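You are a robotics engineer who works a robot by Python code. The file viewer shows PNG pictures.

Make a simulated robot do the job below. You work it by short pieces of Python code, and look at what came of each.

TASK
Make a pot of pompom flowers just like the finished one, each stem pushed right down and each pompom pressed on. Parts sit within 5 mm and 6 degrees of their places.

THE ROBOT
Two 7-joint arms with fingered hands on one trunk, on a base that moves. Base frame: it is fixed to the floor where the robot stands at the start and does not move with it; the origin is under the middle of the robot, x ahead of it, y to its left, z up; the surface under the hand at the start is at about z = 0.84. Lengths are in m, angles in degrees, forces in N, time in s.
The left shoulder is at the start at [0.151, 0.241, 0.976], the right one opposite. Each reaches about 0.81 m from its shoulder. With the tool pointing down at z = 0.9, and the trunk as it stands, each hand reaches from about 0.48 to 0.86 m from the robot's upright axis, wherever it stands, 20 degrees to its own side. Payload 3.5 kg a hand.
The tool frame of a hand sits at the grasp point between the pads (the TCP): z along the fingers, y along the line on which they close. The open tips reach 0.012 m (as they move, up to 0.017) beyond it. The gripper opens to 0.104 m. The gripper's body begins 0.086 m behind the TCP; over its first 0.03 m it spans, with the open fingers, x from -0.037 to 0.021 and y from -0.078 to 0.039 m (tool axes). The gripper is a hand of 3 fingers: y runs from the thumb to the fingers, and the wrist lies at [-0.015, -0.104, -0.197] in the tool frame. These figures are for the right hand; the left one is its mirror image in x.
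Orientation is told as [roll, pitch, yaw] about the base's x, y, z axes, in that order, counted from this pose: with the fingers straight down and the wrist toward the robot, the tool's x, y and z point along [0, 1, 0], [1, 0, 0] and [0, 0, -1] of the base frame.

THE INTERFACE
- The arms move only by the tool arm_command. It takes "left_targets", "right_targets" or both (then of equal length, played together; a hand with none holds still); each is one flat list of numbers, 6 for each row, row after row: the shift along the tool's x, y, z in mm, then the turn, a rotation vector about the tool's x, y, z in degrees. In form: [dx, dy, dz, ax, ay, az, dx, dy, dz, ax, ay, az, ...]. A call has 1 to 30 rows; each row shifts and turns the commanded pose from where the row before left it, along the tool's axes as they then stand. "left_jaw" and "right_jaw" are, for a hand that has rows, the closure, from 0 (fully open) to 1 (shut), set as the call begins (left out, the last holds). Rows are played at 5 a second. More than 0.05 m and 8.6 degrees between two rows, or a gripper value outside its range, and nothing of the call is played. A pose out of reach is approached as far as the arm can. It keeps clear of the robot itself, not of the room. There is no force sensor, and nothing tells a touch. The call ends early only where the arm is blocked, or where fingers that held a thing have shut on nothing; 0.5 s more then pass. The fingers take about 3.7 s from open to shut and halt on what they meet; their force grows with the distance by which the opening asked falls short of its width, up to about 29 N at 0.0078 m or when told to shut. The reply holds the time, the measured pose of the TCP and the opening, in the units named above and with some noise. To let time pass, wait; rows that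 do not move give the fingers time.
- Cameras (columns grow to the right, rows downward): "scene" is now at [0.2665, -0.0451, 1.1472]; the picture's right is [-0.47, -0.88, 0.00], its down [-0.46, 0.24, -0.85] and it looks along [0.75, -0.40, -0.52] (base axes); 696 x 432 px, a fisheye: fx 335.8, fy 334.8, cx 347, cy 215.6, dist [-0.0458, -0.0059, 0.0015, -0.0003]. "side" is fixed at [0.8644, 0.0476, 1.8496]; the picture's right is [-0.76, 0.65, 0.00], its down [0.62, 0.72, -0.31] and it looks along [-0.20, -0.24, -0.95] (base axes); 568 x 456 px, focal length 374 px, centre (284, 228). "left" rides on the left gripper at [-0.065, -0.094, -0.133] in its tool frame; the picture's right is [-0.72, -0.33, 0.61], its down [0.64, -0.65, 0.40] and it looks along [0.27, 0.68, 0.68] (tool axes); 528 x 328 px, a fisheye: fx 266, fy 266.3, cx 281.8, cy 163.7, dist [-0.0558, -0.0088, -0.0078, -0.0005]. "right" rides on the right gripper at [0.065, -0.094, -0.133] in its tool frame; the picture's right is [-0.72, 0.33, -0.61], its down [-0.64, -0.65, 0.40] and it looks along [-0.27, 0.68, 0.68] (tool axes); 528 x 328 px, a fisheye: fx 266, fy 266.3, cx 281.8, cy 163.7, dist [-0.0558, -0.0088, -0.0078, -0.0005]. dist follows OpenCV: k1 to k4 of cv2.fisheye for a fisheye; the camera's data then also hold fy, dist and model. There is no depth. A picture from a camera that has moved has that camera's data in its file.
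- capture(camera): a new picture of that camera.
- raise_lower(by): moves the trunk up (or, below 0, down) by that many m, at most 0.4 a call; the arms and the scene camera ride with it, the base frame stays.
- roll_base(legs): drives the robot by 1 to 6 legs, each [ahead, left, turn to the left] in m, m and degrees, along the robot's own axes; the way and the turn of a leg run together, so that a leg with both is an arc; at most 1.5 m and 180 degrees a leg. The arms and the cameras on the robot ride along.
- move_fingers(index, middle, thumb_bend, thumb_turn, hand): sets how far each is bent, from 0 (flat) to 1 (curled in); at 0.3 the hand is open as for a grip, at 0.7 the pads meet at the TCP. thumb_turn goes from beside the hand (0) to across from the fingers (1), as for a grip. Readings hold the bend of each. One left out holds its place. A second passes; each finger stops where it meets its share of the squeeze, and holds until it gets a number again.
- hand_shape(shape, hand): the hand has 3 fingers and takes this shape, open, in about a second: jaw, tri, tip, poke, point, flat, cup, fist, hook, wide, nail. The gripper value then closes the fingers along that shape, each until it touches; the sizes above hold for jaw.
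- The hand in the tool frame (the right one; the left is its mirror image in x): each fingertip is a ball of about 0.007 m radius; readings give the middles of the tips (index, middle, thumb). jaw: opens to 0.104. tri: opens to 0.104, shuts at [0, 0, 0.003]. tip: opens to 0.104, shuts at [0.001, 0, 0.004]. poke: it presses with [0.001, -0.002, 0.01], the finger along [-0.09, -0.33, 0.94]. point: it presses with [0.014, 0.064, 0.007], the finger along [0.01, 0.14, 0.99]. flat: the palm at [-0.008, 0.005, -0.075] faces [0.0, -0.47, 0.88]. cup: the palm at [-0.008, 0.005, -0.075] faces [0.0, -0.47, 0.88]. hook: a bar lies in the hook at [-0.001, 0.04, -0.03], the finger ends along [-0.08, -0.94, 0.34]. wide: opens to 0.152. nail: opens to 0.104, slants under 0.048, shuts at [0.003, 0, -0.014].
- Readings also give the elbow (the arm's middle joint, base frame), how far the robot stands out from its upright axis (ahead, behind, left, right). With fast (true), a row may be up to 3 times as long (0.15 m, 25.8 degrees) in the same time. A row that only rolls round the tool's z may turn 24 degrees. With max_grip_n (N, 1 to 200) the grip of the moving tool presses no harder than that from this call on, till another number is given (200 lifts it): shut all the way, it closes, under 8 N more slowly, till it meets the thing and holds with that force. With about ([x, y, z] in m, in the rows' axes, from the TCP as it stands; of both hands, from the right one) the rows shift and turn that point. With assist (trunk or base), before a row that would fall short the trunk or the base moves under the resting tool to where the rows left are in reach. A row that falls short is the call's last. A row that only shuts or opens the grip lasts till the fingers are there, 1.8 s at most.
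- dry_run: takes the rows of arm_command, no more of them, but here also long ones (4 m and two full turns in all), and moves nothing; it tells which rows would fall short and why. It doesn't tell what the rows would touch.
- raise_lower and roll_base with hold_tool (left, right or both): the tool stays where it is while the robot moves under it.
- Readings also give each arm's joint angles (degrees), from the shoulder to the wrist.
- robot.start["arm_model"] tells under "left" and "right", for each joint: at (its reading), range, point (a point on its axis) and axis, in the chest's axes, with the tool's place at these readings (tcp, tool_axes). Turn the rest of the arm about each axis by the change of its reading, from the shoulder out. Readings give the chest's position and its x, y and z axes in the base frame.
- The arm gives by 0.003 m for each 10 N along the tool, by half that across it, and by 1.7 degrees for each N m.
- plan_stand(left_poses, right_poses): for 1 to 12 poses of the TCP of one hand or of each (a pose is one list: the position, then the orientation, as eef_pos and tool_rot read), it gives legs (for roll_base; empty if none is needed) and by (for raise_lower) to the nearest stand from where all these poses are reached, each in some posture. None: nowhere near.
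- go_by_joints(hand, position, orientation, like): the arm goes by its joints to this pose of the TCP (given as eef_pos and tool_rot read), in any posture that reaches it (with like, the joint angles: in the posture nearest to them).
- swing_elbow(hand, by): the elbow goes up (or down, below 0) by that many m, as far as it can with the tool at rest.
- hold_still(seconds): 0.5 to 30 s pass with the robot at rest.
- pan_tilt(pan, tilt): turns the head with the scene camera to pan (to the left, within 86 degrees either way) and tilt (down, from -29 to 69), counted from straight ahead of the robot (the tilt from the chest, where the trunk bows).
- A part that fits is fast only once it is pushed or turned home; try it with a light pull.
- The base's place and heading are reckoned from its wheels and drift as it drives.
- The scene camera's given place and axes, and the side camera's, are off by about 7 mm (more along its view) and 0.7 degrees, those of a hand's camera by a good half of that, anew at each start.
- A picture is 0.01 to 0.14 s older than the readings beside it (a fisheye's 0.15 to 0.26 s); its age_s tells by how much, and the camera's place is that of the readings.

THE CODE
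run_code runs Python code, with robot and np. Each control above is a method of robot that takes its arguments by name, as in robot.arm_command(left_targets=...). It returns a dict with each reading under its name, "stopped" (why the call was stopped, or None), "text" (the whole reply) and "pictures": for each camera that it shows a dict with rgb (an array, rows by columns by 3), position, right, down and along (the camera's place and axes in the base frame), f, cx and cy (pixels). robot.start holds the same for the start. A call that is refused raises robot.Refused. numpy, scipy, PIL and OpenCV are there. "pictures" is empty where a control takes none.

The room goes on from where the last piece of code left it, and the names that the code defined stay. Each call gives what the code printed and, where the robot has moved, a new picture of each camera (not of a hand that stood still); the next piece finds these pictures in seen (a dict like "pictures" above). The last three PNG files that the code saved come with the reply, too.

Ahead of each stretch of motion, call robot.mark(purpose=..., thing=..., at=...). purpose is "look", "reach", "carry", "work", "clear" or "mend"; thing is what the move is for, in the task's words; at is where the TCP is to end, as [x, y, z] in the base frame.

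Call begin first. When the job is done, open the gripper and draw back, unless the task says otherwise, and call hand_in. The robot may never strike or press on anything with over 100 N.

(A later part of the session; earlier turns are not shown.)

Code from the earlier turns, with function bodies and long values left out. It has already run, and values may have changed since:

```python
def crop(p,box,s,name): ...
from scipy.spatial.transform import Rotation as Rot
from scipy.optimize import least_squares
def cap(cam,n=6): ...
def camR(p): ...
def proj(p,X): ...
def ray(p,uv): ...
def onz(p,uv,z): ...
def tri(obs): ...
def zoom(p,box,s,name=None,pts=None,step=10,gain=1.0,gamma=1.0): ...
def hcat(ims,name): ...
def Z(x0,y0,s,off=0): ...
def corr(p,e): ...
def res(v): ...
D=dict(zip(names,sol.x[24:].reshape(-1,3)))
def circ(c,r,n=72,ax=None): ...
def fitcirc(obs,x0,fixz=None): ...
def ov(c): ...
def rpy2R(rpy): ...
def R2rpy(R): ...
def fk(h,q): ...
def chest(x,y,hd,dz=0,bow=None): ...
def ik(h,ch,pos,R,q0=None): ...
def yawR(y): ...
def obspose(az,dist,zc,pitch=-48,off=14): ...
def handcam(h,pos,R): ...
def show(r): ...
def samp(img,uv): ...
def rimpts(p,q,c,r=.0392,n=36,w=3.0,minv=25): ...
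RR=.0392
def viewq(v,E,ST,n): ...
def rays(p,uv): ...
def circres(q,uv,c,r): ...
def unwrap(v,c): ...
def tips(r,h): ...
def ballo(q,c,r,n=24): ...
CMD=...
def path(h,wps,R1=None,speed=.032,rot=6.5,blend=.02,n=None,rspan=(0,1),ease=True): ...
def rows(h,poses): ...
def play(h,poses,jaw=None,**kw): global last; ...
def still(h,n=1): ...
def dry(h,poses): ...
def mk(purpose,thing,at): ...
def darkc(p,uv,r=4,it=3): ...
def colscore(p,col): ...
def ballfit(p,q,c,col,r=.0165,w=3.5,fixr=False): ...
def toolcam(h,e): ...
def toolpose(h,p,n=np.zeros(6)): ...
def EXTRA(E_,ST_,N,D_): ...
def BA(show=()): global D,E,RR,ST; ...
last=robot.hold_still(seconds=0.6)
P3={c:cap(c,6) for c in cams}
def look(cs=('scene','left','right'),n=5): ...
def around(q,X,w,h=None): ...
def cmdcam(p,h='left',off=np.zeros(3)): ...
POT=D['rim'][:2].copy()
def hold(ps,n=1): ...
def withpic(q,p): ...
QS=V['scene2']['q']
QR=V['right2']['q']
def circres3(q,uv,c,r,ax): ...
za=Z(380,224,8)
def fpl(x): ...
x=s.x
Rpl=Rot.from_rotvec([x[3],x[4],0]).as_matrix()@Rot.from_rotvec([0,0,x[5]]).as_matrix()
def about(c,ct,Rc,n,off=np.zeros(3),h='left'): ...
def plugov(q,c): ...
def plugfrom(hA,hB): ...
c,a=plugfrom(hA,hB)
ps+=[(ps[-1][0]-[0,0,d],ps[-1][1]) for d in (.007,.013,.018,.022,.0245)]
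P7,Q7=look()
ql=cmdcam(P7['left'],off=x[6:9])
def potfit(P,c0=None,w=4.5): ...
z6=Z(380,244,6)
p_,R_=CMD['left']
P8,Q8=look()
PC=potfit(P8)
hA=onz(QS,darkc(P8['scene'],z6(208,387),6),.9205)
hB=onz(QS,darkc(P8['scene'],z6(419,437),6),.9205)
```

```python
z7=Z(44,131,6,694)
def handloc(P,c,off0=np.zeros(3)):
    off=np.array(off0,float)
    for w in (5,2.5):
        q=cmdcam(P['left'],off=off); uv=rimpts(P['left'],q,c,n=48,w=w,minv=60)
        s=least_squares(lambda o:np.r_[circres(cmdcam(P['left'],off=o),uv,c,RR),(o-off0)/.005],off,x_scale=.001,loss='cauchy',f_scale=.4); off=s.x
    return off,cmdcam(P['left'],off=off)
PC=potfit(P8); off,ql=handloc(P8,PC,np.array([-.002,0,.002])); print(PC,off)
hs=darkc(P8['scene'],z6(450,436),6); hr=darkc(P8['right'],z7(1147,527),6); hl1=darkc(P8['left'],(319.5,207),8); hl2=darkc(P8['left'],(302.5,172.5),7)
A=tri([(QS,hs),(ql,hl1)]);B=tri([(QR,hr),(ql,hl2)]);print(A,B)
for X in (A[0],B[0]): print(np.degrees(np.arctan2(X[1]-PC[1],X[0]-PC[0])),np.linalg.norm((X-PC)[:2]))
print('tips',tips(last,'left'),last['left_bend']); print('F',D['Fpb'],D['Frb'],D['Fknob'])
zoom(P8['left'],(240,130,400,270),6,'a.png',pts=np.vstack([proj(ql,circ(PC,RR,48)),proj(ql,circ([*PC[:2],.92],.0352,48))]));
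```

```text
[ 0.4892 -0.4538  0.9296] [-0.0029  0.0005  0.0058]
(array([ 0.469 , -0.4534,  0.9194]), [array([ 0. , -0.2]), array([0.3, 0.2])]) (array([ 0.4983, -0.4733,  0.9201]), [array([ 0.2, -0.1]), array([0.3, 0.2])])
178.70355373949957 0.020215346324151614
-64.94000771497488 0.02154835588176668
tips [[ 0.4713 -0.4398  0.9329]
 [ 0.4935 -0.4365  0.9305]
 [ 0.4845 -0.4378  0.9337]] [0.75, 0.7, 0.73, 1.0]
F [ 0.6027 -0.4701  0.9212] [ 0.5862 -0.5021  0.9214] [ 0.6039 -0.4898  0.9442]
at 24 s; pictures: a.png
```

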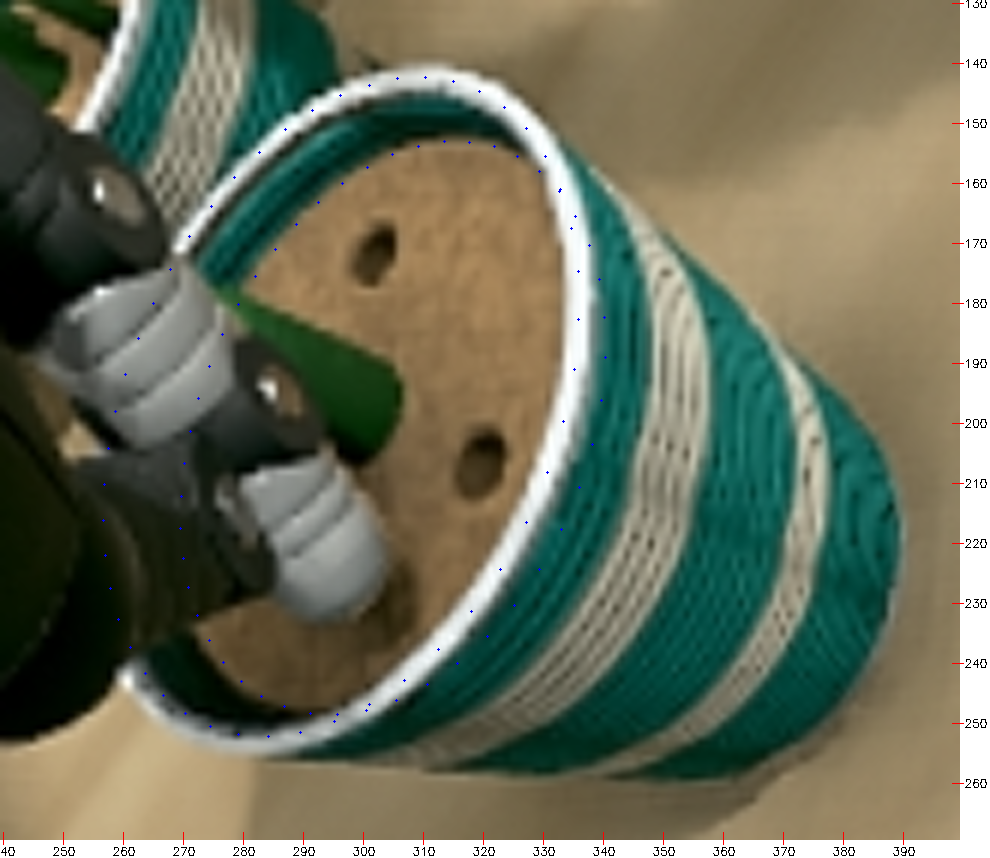

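```python
p_,R_=CMD['left']; Rg=yawR(-82); GK=np.array([.0022,0,0])
tg=np.r_[PC[:2],.936]-Rg@GK-[-.0025,.0003,0]
mk('mend','cork plug of the pot',tg)
play('left',[(p_+[0,0,d],R_) for d in (.005,.014,.026,.034)])
play('left',path('left',[tg+[0,0,.026]],Rg,rot=8),jaw=0.76)
P8,Q8=look(); PC=potfit(P8); off,ql=handloc(P8,PC,np.array([-.002,0,.001])); print(PC,off,last['left_bend'])
def holes(c,a,z=.9202): return np.array([[c[0]+.021*np.cos(t),c[1]+.021*np.sin(t),z] for t in np.radians([a,a+120,a-120])])
def potov(q,a): return np.vstack([proj(q,circ(PC,RR,48)),proj(q,holes(PC,a)),proj(q,[*PC[:2],.9445])])
hcat([zoom(P8['scene'],(390,234,500,364),5,pts=potov(QS,57)),zoom(P8['right'],(50,131,170,251),5,pts=potov(QR,57)),zoom(P8['left'],(240,160,380,300),4,pts=potov(ql,57))],'a.png');
```

```text
left t 25.0 stop stopped in row 4 (left hand): the held thing left the tool; the commanded pose is now the measured one pos [0.4828, -0.4407, 0.9571] err mm [-0.4  0.9 -6.6] rot [9.4, -6.7, -35.9] cmd [  9.6  -6.7 -35.9] open 0.0
   tips [[-0.0066, -0.0019, 0.0015], [0.0122, 0.0071, 0.0062], [0.0045, -0.0006, -0.0002]] elbow [0.4965, -0.1348, 1.1159] q [138.3, 3.6, -81.6, 103.5, 73.6, -97.2, 79.7] chest [0.1481, -0.2544, 0.9828]
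clock: 25.0
left_eef_pos: [0.4828, -0.4407, 0.9571]
left_tool_rot: [9.4, -6.7, -35.9]
left_opening: 0.0
left_shape: jaw
left_bend: [0.71, 0.68, 0.73, 1.0]
left_fingertips: [[-0.0066, -0.0019, 0.0015], [0.0122, 0.0071, 0.0062], [0.0045, -0.0006, -0.0002]]
left_joint angles: [138.3, 3.6, -81.6, 103.5, 73.6, -97.2, 79.7]
left_elbow: [0.4965, -0.1348, 1.1159]
right_eef_pos: [0.4769, -0.5749, 1.0249]
right_tool_rot: [0.2, -50.2, 23.7]
right_opening: 0.104
right_shape: jaw
right_bend: [0.3, 0.3, 0.3, 0.97]
right_fingertips: [[0.0059, 0.0586, 0.0035], [-0.0098, 0.0595, 0.0041], [0.0004, -0.0592, 0.0014]]
right_joint angles: [123.1, 83.9, -80.1, 131.2, 87.1, -18.8, 17.7]
right_elbow: [0.0395, -0.7831, 0.9924]
left joints allow a turn about the tool's z of: [140.0, -80.0]
trunk travel left (down, up): [-0.077, 0.677]
robot x, y, heading: [0.0263, -0.2066, -19.7]
stands out: [0.601, 0.24, 0.301, 0.603]
chest position: [0.1481, -0.2544, 0.9828]
chest axes: [[0.8742, -0.3154, -0.3691], [0.3394, 0.9407, 0.0001], [0.3472, -0.1254, 0.9294]]
head pan, tilt: [4.9, 28.9]
stopped in row 4 (left hand): the held thing left the tool; the commanded pose is now the measured one
Traceback (most recent call last):
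  File "code31", line 5, in <module>
    play('left',[(p_+[0,0,d],R_) for d in (.005,.014,.026,.034)])
    ~~~~^^^^^^^^^^^^^^^^^^^^^^^^^^^^^^^^^^^^^^^^^^^^^^^^^^^^^^^^^
  File "code14", line 32, in play
    if r['stopped']: print(r['text']); raise RuntimeError('stopped')
                                       ^^^^^^^^^^^^^^^^^^^^^^^^^^^^^
RuntimeError: stopped
at 25 s; pictures: scene, left, side
```

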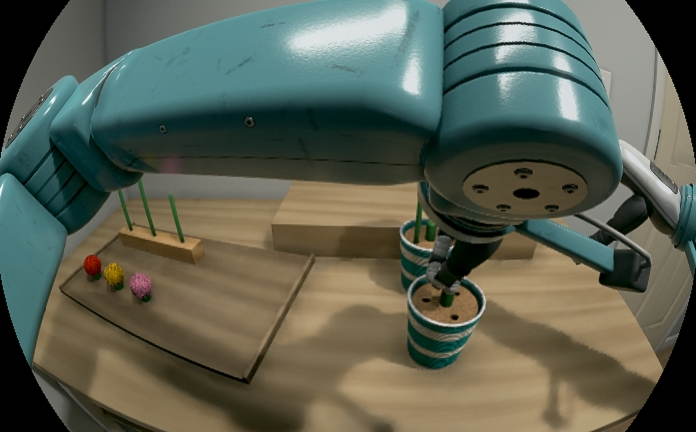

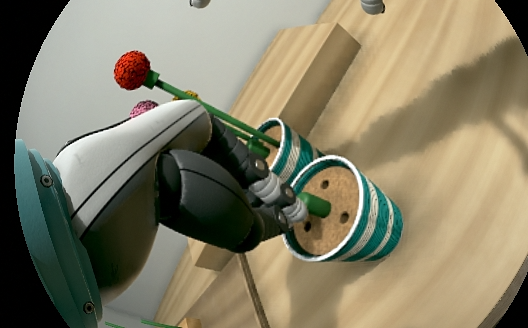

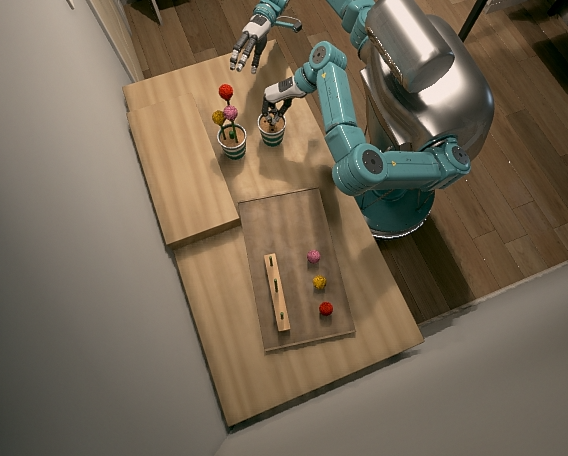

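```python
tp,tR=toolpose('left',seen['left']); print(tp,R2rpy(tR))
CMD['left']=[(tp+np.array(last['left_eef_pos']))/2,rpy2R((R2rpy(tR)+np.array(last['left_tool_rot']))/2)]
P8,Q8=look(); PC=potfit(P8); off,ql=handloc(P8,PC); print(PC,off)
tg=np.r_[PC[:2],.936]-Rg@GK
play('left',path('left',[tg+[0,0,.028]],Rg,rot=7.5),jaw=0.76)
P8,Q8=look(); PC=potfit(P8); off,ql=handloc(P8,PC); print(PC,off,last['left_bend'])
def holes(c,a,z=.9202): return np.array([[c[0]+.021*np.cos(t),c[1]+.021*np.sin(t),z] for t in np.radians([a,a+120,a-120])])
def potov(q,a): return np.vstack([proj(q,circ(PC,RR,48)),proj(q,holes(PC,a)),proj(q,[*PC[:2],.9445])])
hcat([zoom(P8['scene'],(390,234,500,364),5,pts=potov(QS,57)),zoom(P8['right'],(50,131,170,251),5,pts=potov(QR,57)),zoom(P8['left'],(240,160,380,300),4,pts=potov(ql,57))],'a.png');
```

```text
[ 0.4825 -0.441   0.9598] [  9.5222  -6.743  -36.1306]
[ 0.4887 -0.4533  0.9291] [-0.0011 -0.0001  0.0011]
left t 27.8 stop None pos [0.486, -0.4541, 0.9647] err mm [-0.5 -0.5  0.7] rot [-0.1, -0.1, -81.9] cmd [  0.   0. -82.] open 0.0237
   tips [[-0.0066, 0.0185, 0.0038], [0.0107, 0.019, 0.0039], [-0.0001, -0.0213, 0.0027]] elbow [0.5318, -0.0921, 1.0547] q [124.6, 12.7, -69.8, 94.2, 90.6, -77.3, 23.5] chest [0.1483, -0.2544, 0.9827]
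[ 0.4889 -0.4534  0.929 ] [-0.0005  0.0011  0.0012] [0.6, 0.61, 0.61, 1.0]
at 28 s; pictures: scene, left, side, a.png
```

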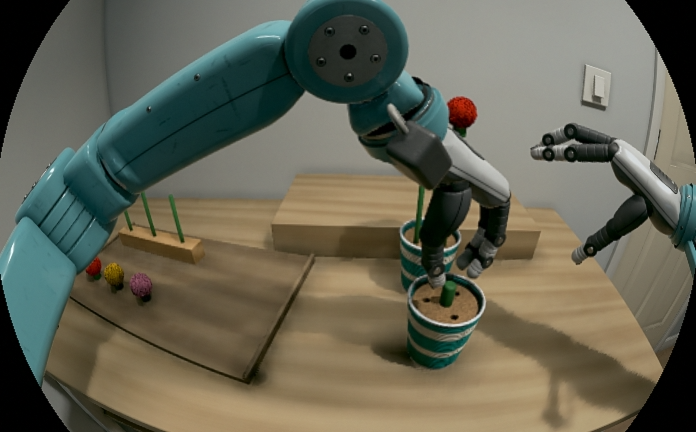

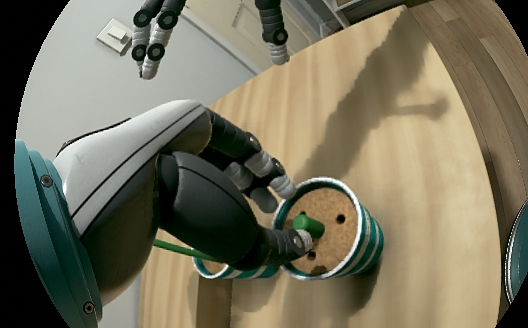

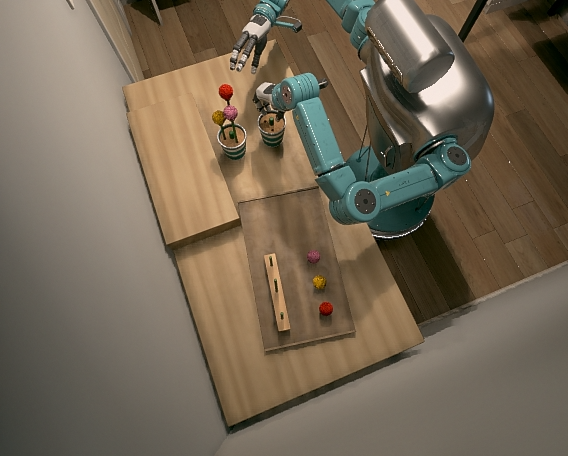

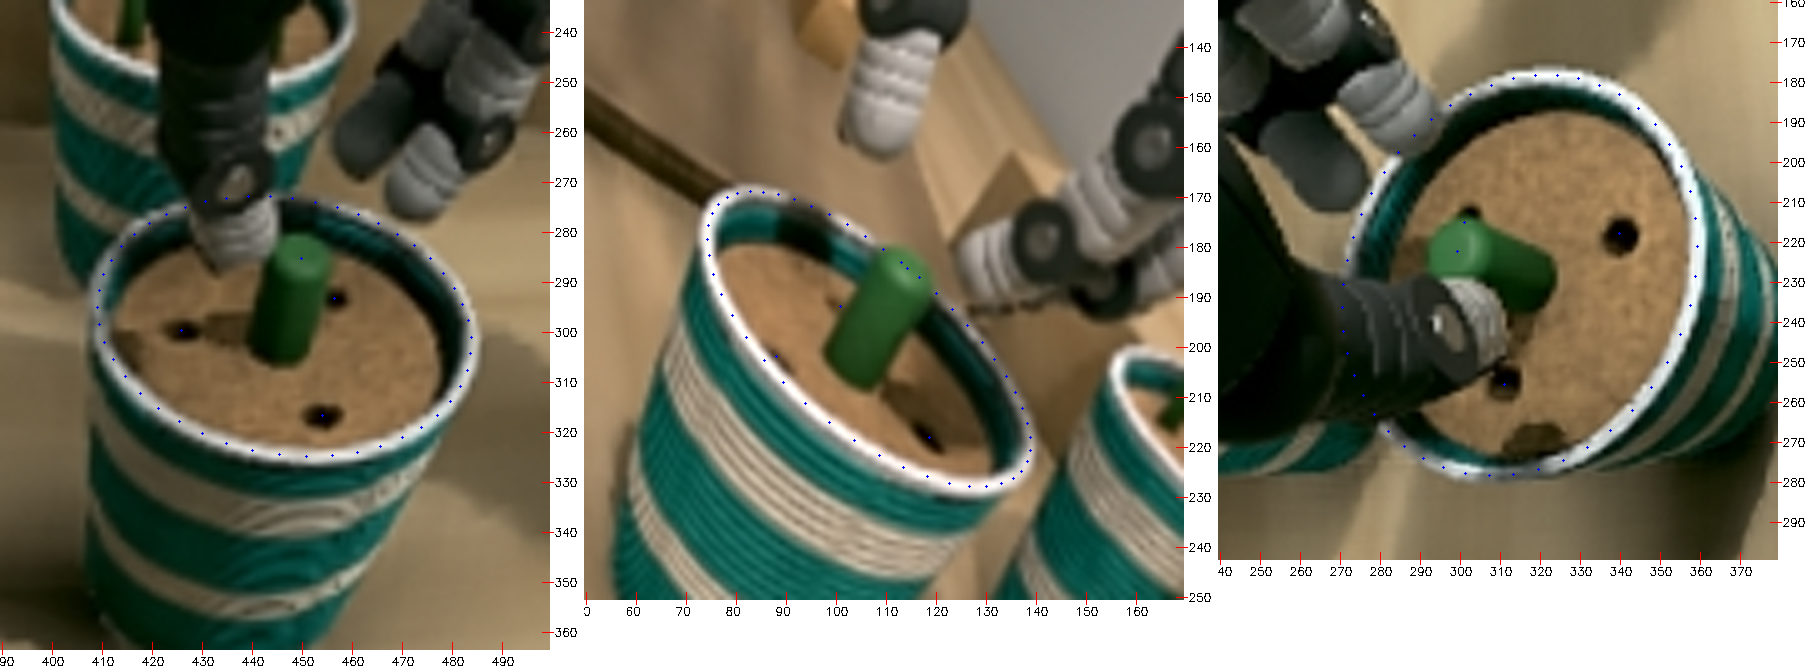

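```python
tg=np.r_[PC[:2],.936]-Rg@GK-off
play('left',path('left',[tg],n=4))
def fing(i,m,t):
    global last
    last=robot.move_fingers(index=i,middle=m,thumb_bend=t,hand='left')
    print('fingers t',last['clock'],last['stopped'],last['left_bend'],last['left_fingertips'],last['left_opening'],np.round((np.array(last['left_eef_pos'])-CMD['left'][0])*1000,1))
fing(.685,.685,.69)
P8,Q8=look(); PC=potfit(P8); off,ql=handloc(P8,PC,off); print(PC,off)
def potpic(P,a,name='a.png'): hcat([zoom(P['scene'],(390,234,500,384),5,pts=potov(QS,a)),zoom(P['right'],(40,141,170,291),5,pts=potov(QR,a)),zoom(P['left'],(240,140,380,290),4,pts=potov(ql,a))],name)
potpic(P8,57)
```

```text
left t 28.8 stop None pos [0.4866, -0.4548, 0.9356] err mm [-0.6  0.   0.8] rot [-0.1, -0.1, -81.8] cmd [  0.   0. -82.] open 0.0237
   tips [[-0.0066, 0.0185, 0.0038], [0.0107, 0.019, 0.0039], [-0.0001, -0.0213, 0.0027]] elbow [0.5398, -0.0931, 1.034] q [121.5, 13.5, -71.6, 97.4, 87.3, -75.1, 25.1] chest [0.1482, -0.2544, 0.9827]
fingers t 30.1 None [0.68, 0.67, 0.68, 1.0] [[-0.006, 0.0112, 0.0031], [0.0109, 0.0099, 0.0039], [-0.0008, -0.0099, 0.0034]] 0.0061 [-0.5  0.3  1.1]
[ 0.4891 -0.4563  0.9299] [-0.002   0.0001  0.0019]
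at 30 s; pictures: scene, left, side, a.png
```

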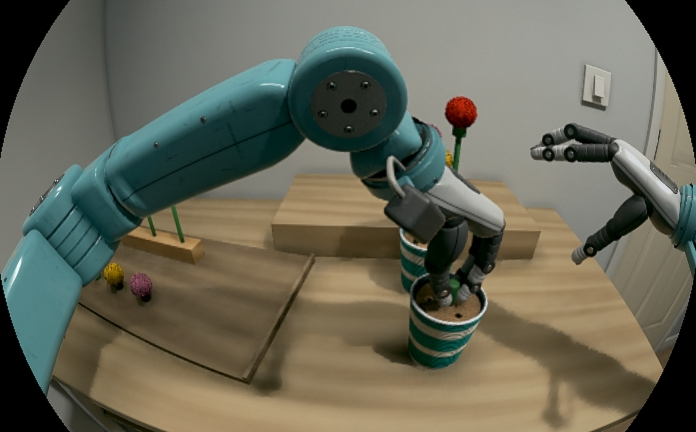

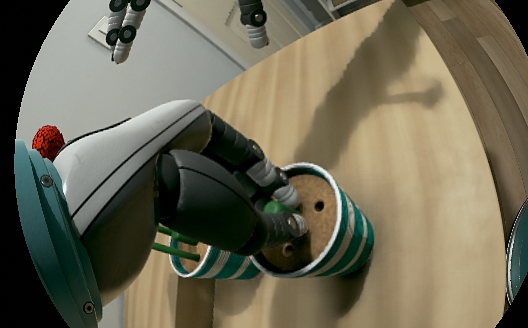

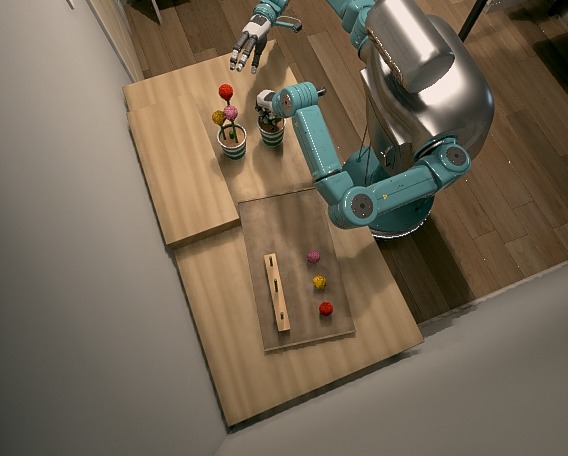

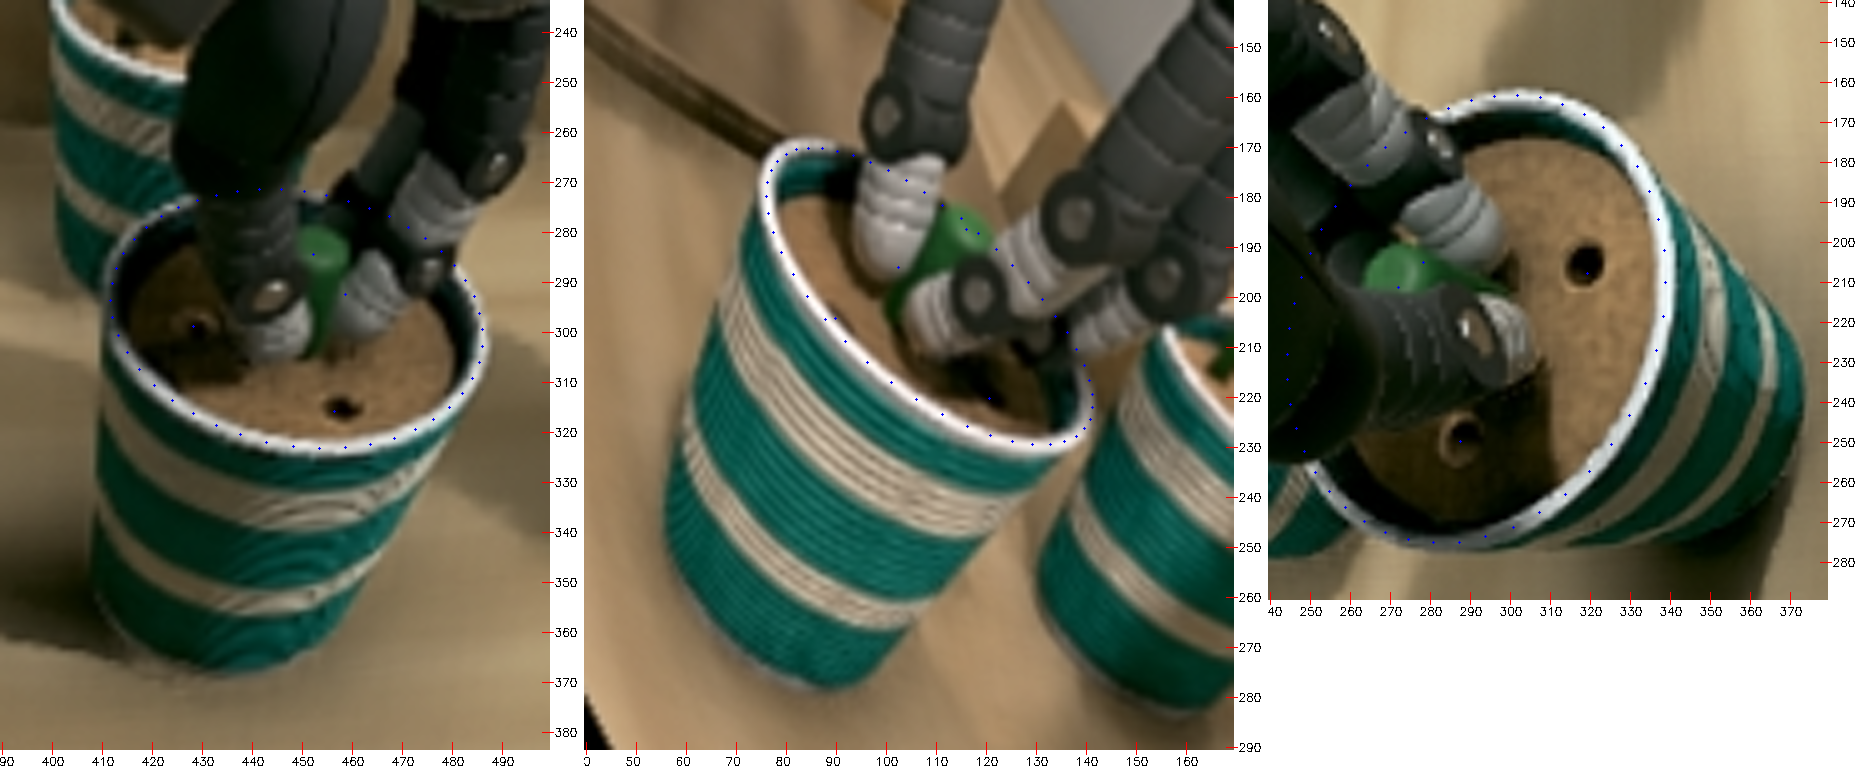

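```python
p_,R_=CMD['left']
mk('work','cork plug of the pot',p_+[0,0,.006])
play('left',hold([(p_+[0,.0008*k,.002*k],R_) for k in (1,2,3)]))
P8,Q8=look(); PC=potfit(P8,PC+[0,.002,.003],w=6); off,ql=handloc(P8,PC,off); print(PC,off)
potpic(P8,59)
```

```text
left t 30.9 stop None pos [0.4884, -0.4523, 0.9424] err mm [1.2 0.1 1.6] rot [-0.2, 0.0, -81.8] cmd [  0.   0. -82.] open 0.0061
   tips [[-0.0049, 0.0101, 0.0031], [0.0109, 0.0099, 0.0039], [-0.0012, -0.0102, 0.0025]] elbow [0.5387, -0.0905, 1.0402] q [122.0, 13.7, -71.0, 97.1, 88.1, -75.7, 24.7] chest [0.1482, -0.2544, 0.9828]
[ 0.4879 -0.4541  0.9291] [-0.0011 -0.0007 -0.0005]
at 31 s; pictures: scene, left, side, a.png
```

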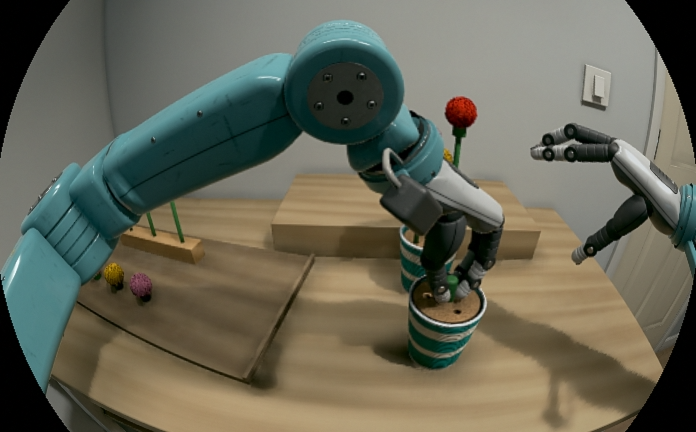

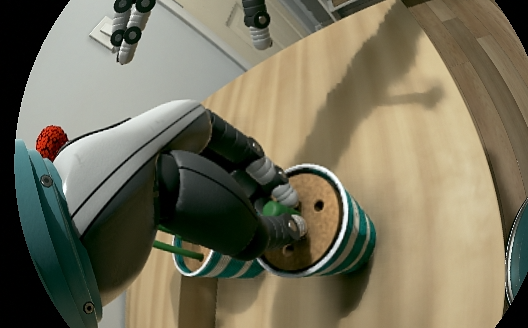

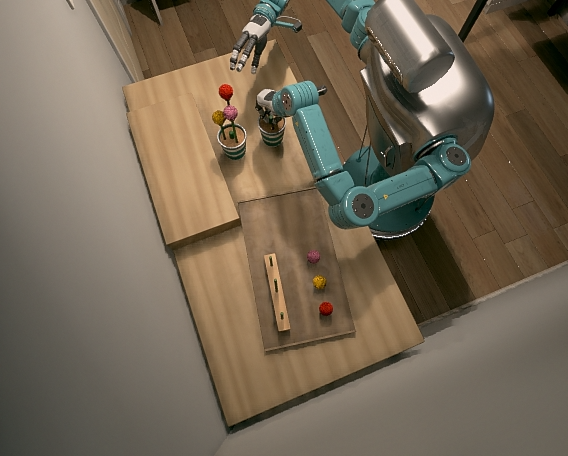

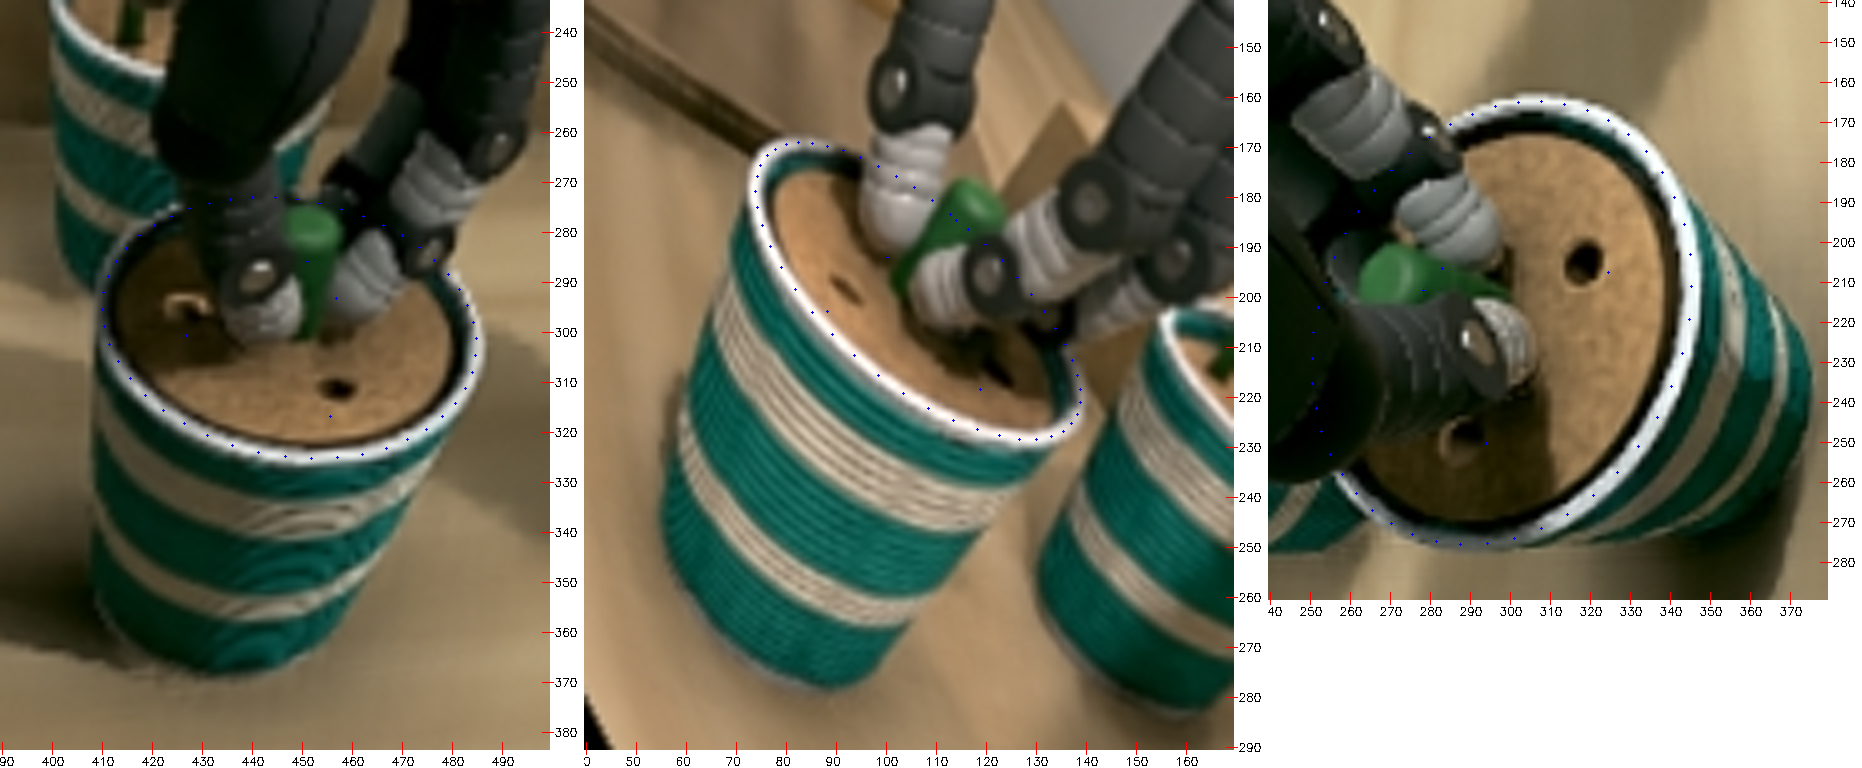

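```python
hs=darkc(P8['scene'],(457.3,311.3),6); hl1=darkc(P8['left'],(318.5,205),8); hr=darkc(P8['right'],(92,198.5),5)
A=tri([(QS,hs),(QR,hr)]); print(A,tri([(QS,hs),(ql,hl1)]))
kt=tri([(QS,(452.3,279.3)),(QR,(117.5,181.2))]); print(kt)
a=np.degrees(np.arctan2(*(A[0]-kt[0])[1::-1]))%360-120; print(a)
c=np.r_[kt[0][:2],.926]
play('left',about(c,np.r_[PC[:2],.952],Rot.from_euler('z',92.6-a,degrees=True).as_matrix(),6,off))
P8,Q8=look(); PC=potfit(P8); off,ql=handloc(P8,PC,off); print(PC,off)
c=np.r_[PC[:2],.952]
hcat([zoom(P8['scene'],(390,234,500,364),6,pts=plugov(QS,c)),zoom(P8['right'],(50,131,170,251),6,pts=plugov(QR,c))],'a.png');zoom(P8['left'],(240,150,380,300),6,'b.png',pts=plugov(ql,c));
```

```text
(array([ 0.4682, -0.4547,  0.9264]), [array([-0. ,  0.2]), array([ 0.2, -0.1])]) (array([ 0.4674, -0.4537,  0.9276]), [array([-0.2,  0.1]), array([-0.1, -0.3])])
(array([ 0.4893, -0.4551,  0.9501]), [array([-0.1,  1. ]), array([ 0.9, -0.4])])
58.737532291814034
left t 32.5 stop None pos [0.484, -0.4537, 0.9663] err mm [-1.2 -0.2 -0.5] rot [-0.1, -0.1, -48.2] cmd [  0.    0.  -48.1] open 0.0061
   tips [[-0.0049, 0.0101, 0.0031], [0.0109, 0.0099, 0.0039], [-0.0012, -0.0102, 0.0025]] elbow [0.5192, -0.1097, 1.0952] q [132.5, 8.8, -75.9, 98.8, 80.0, -87.0, 64.2] chest [0.1479, -0.2544, 0.9833]
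[ 0.4881 -0.4538  0.9288] [-0.0015 -0.0002 -0.0029]
at 32 s; pictures: scene, left, side, a.png, b.png
```

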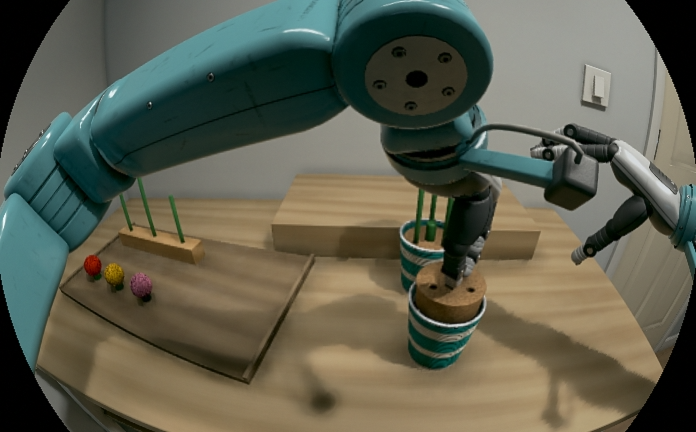

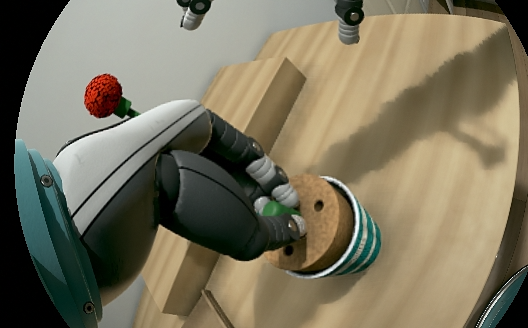

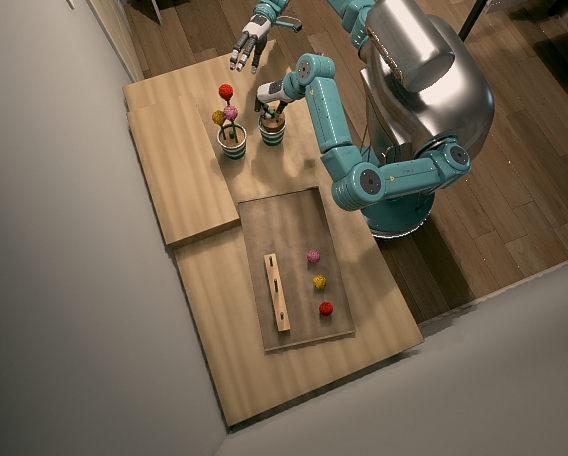

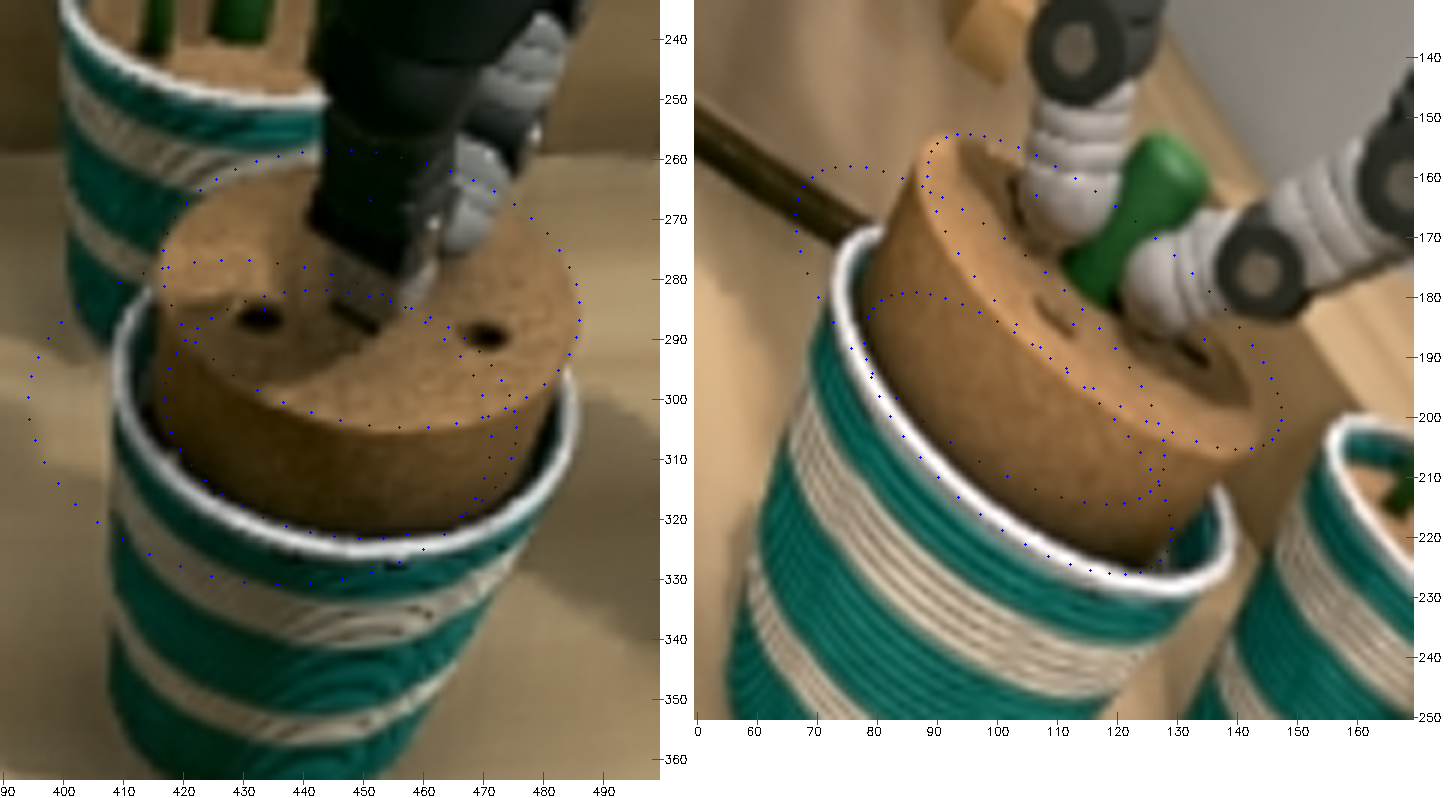

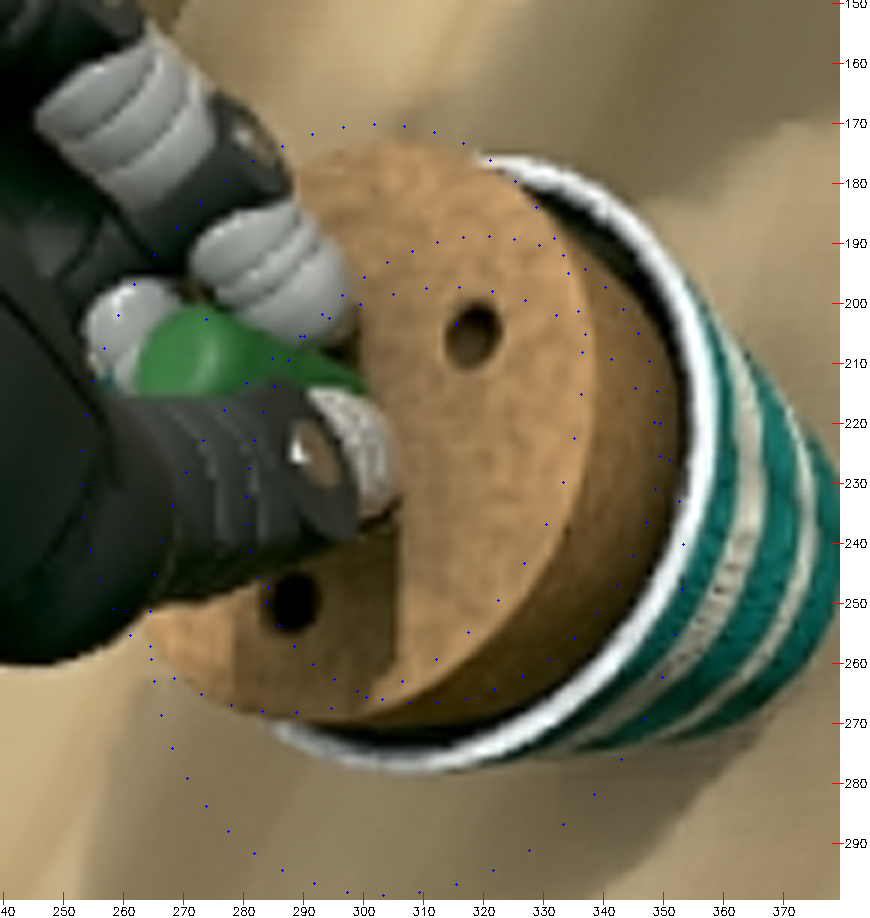

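```python
p_,R_=CMD['left']; p_=p_+[.0005,-.0005,0]
mk('work','cork plug of the pot',p_-[0,0,.033])
play('left',hold([(p_-[0,0,d],R_) for d in (.005,.013,.021,.027,.031,.034,.037,.039)]))
P8,Q8=look(); PC=potfit(P8); off,ql=handloc(P8,PC,np.array([-.0015,0,.002])); print(PC,off)
potpic(P8,92.6)
```

```text
left t 34.3 stop None pos [0.4849, -0.4543, 0.9328] err mm [-0.8 -0.3  5. ] rot [-0.1, -0.3, -48.1] cmd [  0.    0.  -48.1] open 0.006
   tips [[-0.0049, 0.0101, 0.0031], [0.0115, 0.0111, 0.0022], [-0.0012, -0.0102, 0.0025]] elbow [0.5268, -0.1083, 1.0717] q [128.9, 9.7, -78.4, 102.9, 75.8, -85.1, 67.0] chest [0.1482, -0.2549, 0.9846]
[ 0.4887 -0.4538  0.9285] [-0.001   0.0004  0.0046]
at 34 s; pictures: scene, left, side, a.png
```

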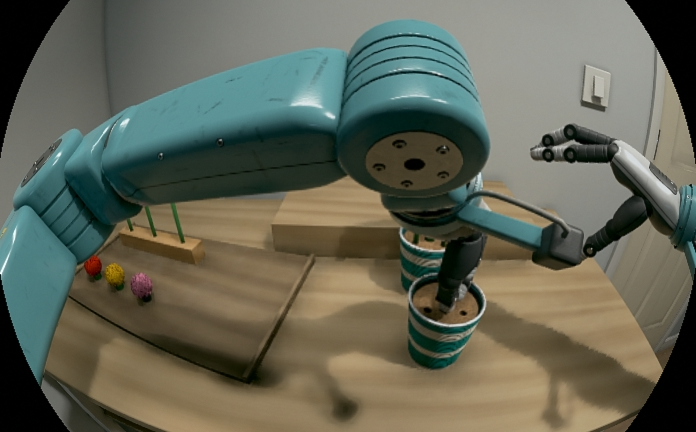

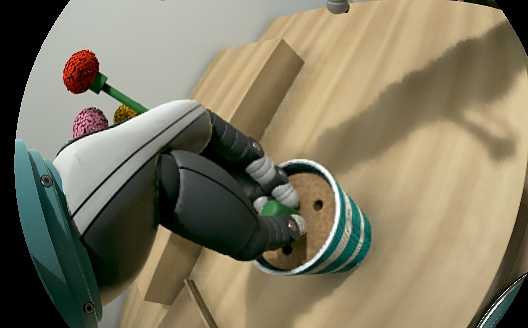

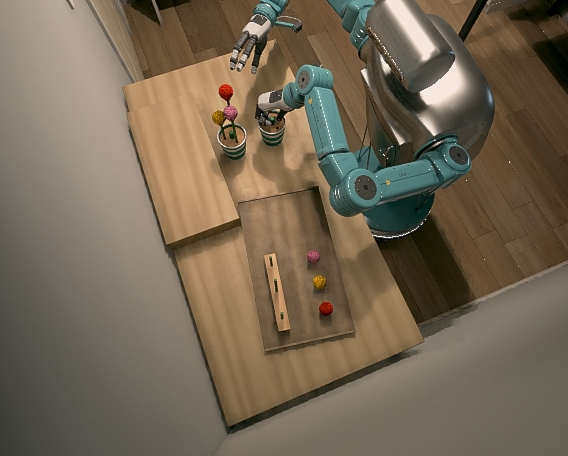

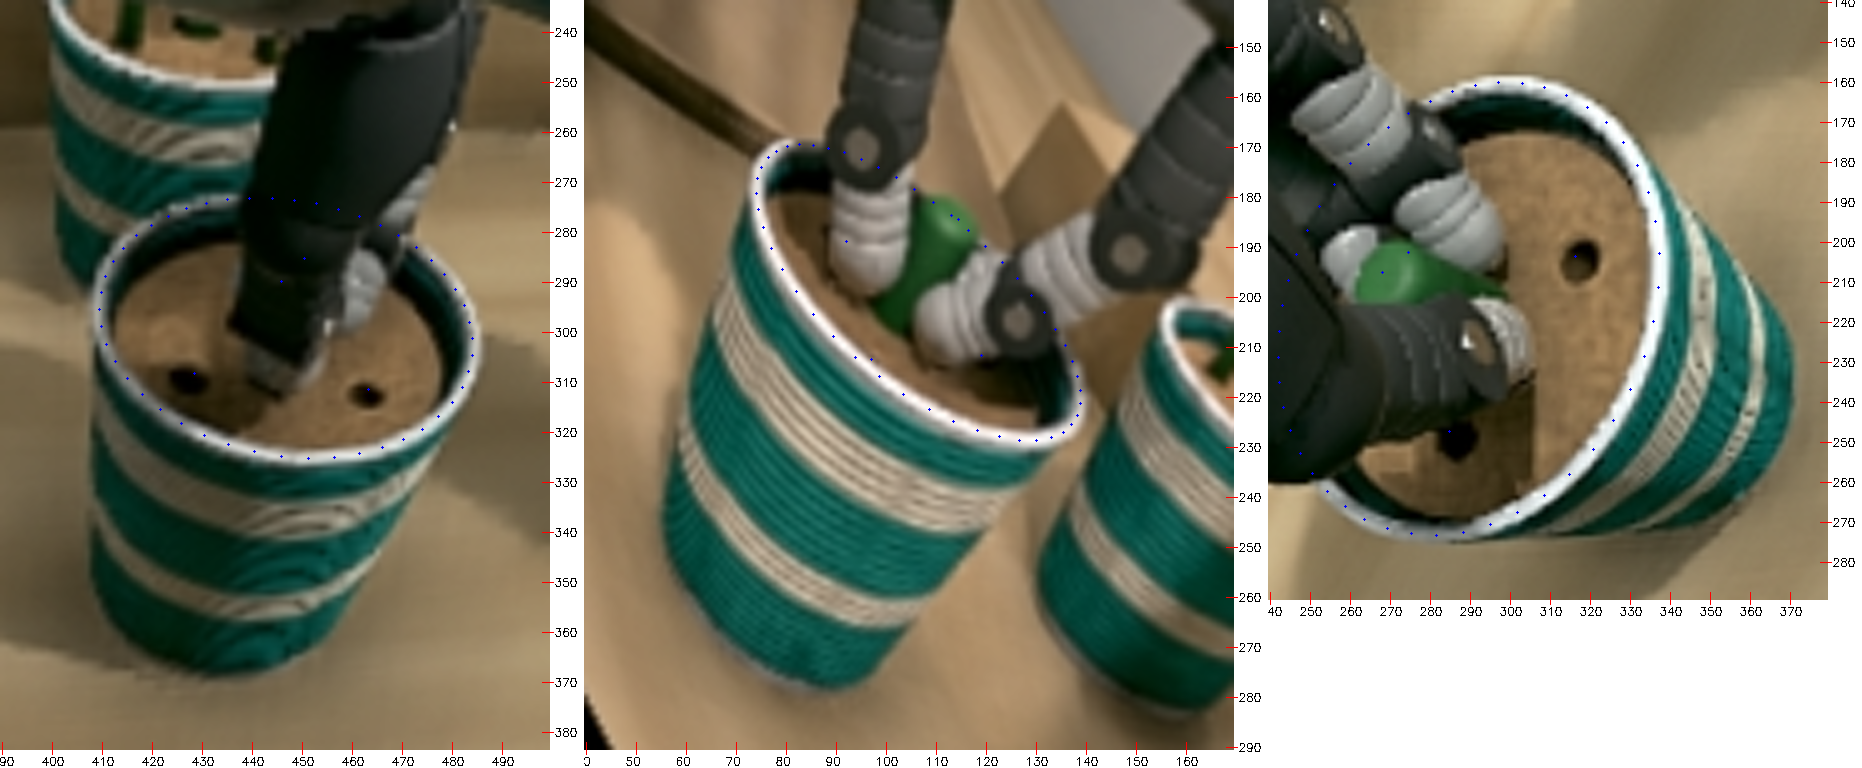

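```python
p_,R_=CMD['left']
play('left',hold([(p_+[0,0,d],R_) for d in (-.002,-.0035,-.0035,.001,.005,.0075,.0095)]))
P8,Q8=look(); PC=potfit(P8); off,ql=handloc(P8,PC,np.array([-.0015,0,.0])); print(PC,off)
potpic(P8,92.6)
```

```text
left t 36.4 stop None pos [0.4846, -0.4544, 0.9373] err mm [-1.1 -0.4  0. ] rot [-0.1, 0.0, -48.1] cmd [  0.    0.  -48.1] open 0.0069
   tips [[-0.0068, 0.0117, 0.0048], [0.0117, 0.0124, 0.0042], [0.0013, -0.0091, 0.0027]] elbow [0.5225, -0.1084, 1.0777] q [130.4, 9.6, -78.7, 102.0, 77.4, -84.8, 66.4] chest [0.1482, -0.2526, 0.9846]
[ 0.4882 -0.4509  0.9293] [-0.0017  0.0003  0.0011]
at 36 s; pictures: scene, left, side, a.png
```

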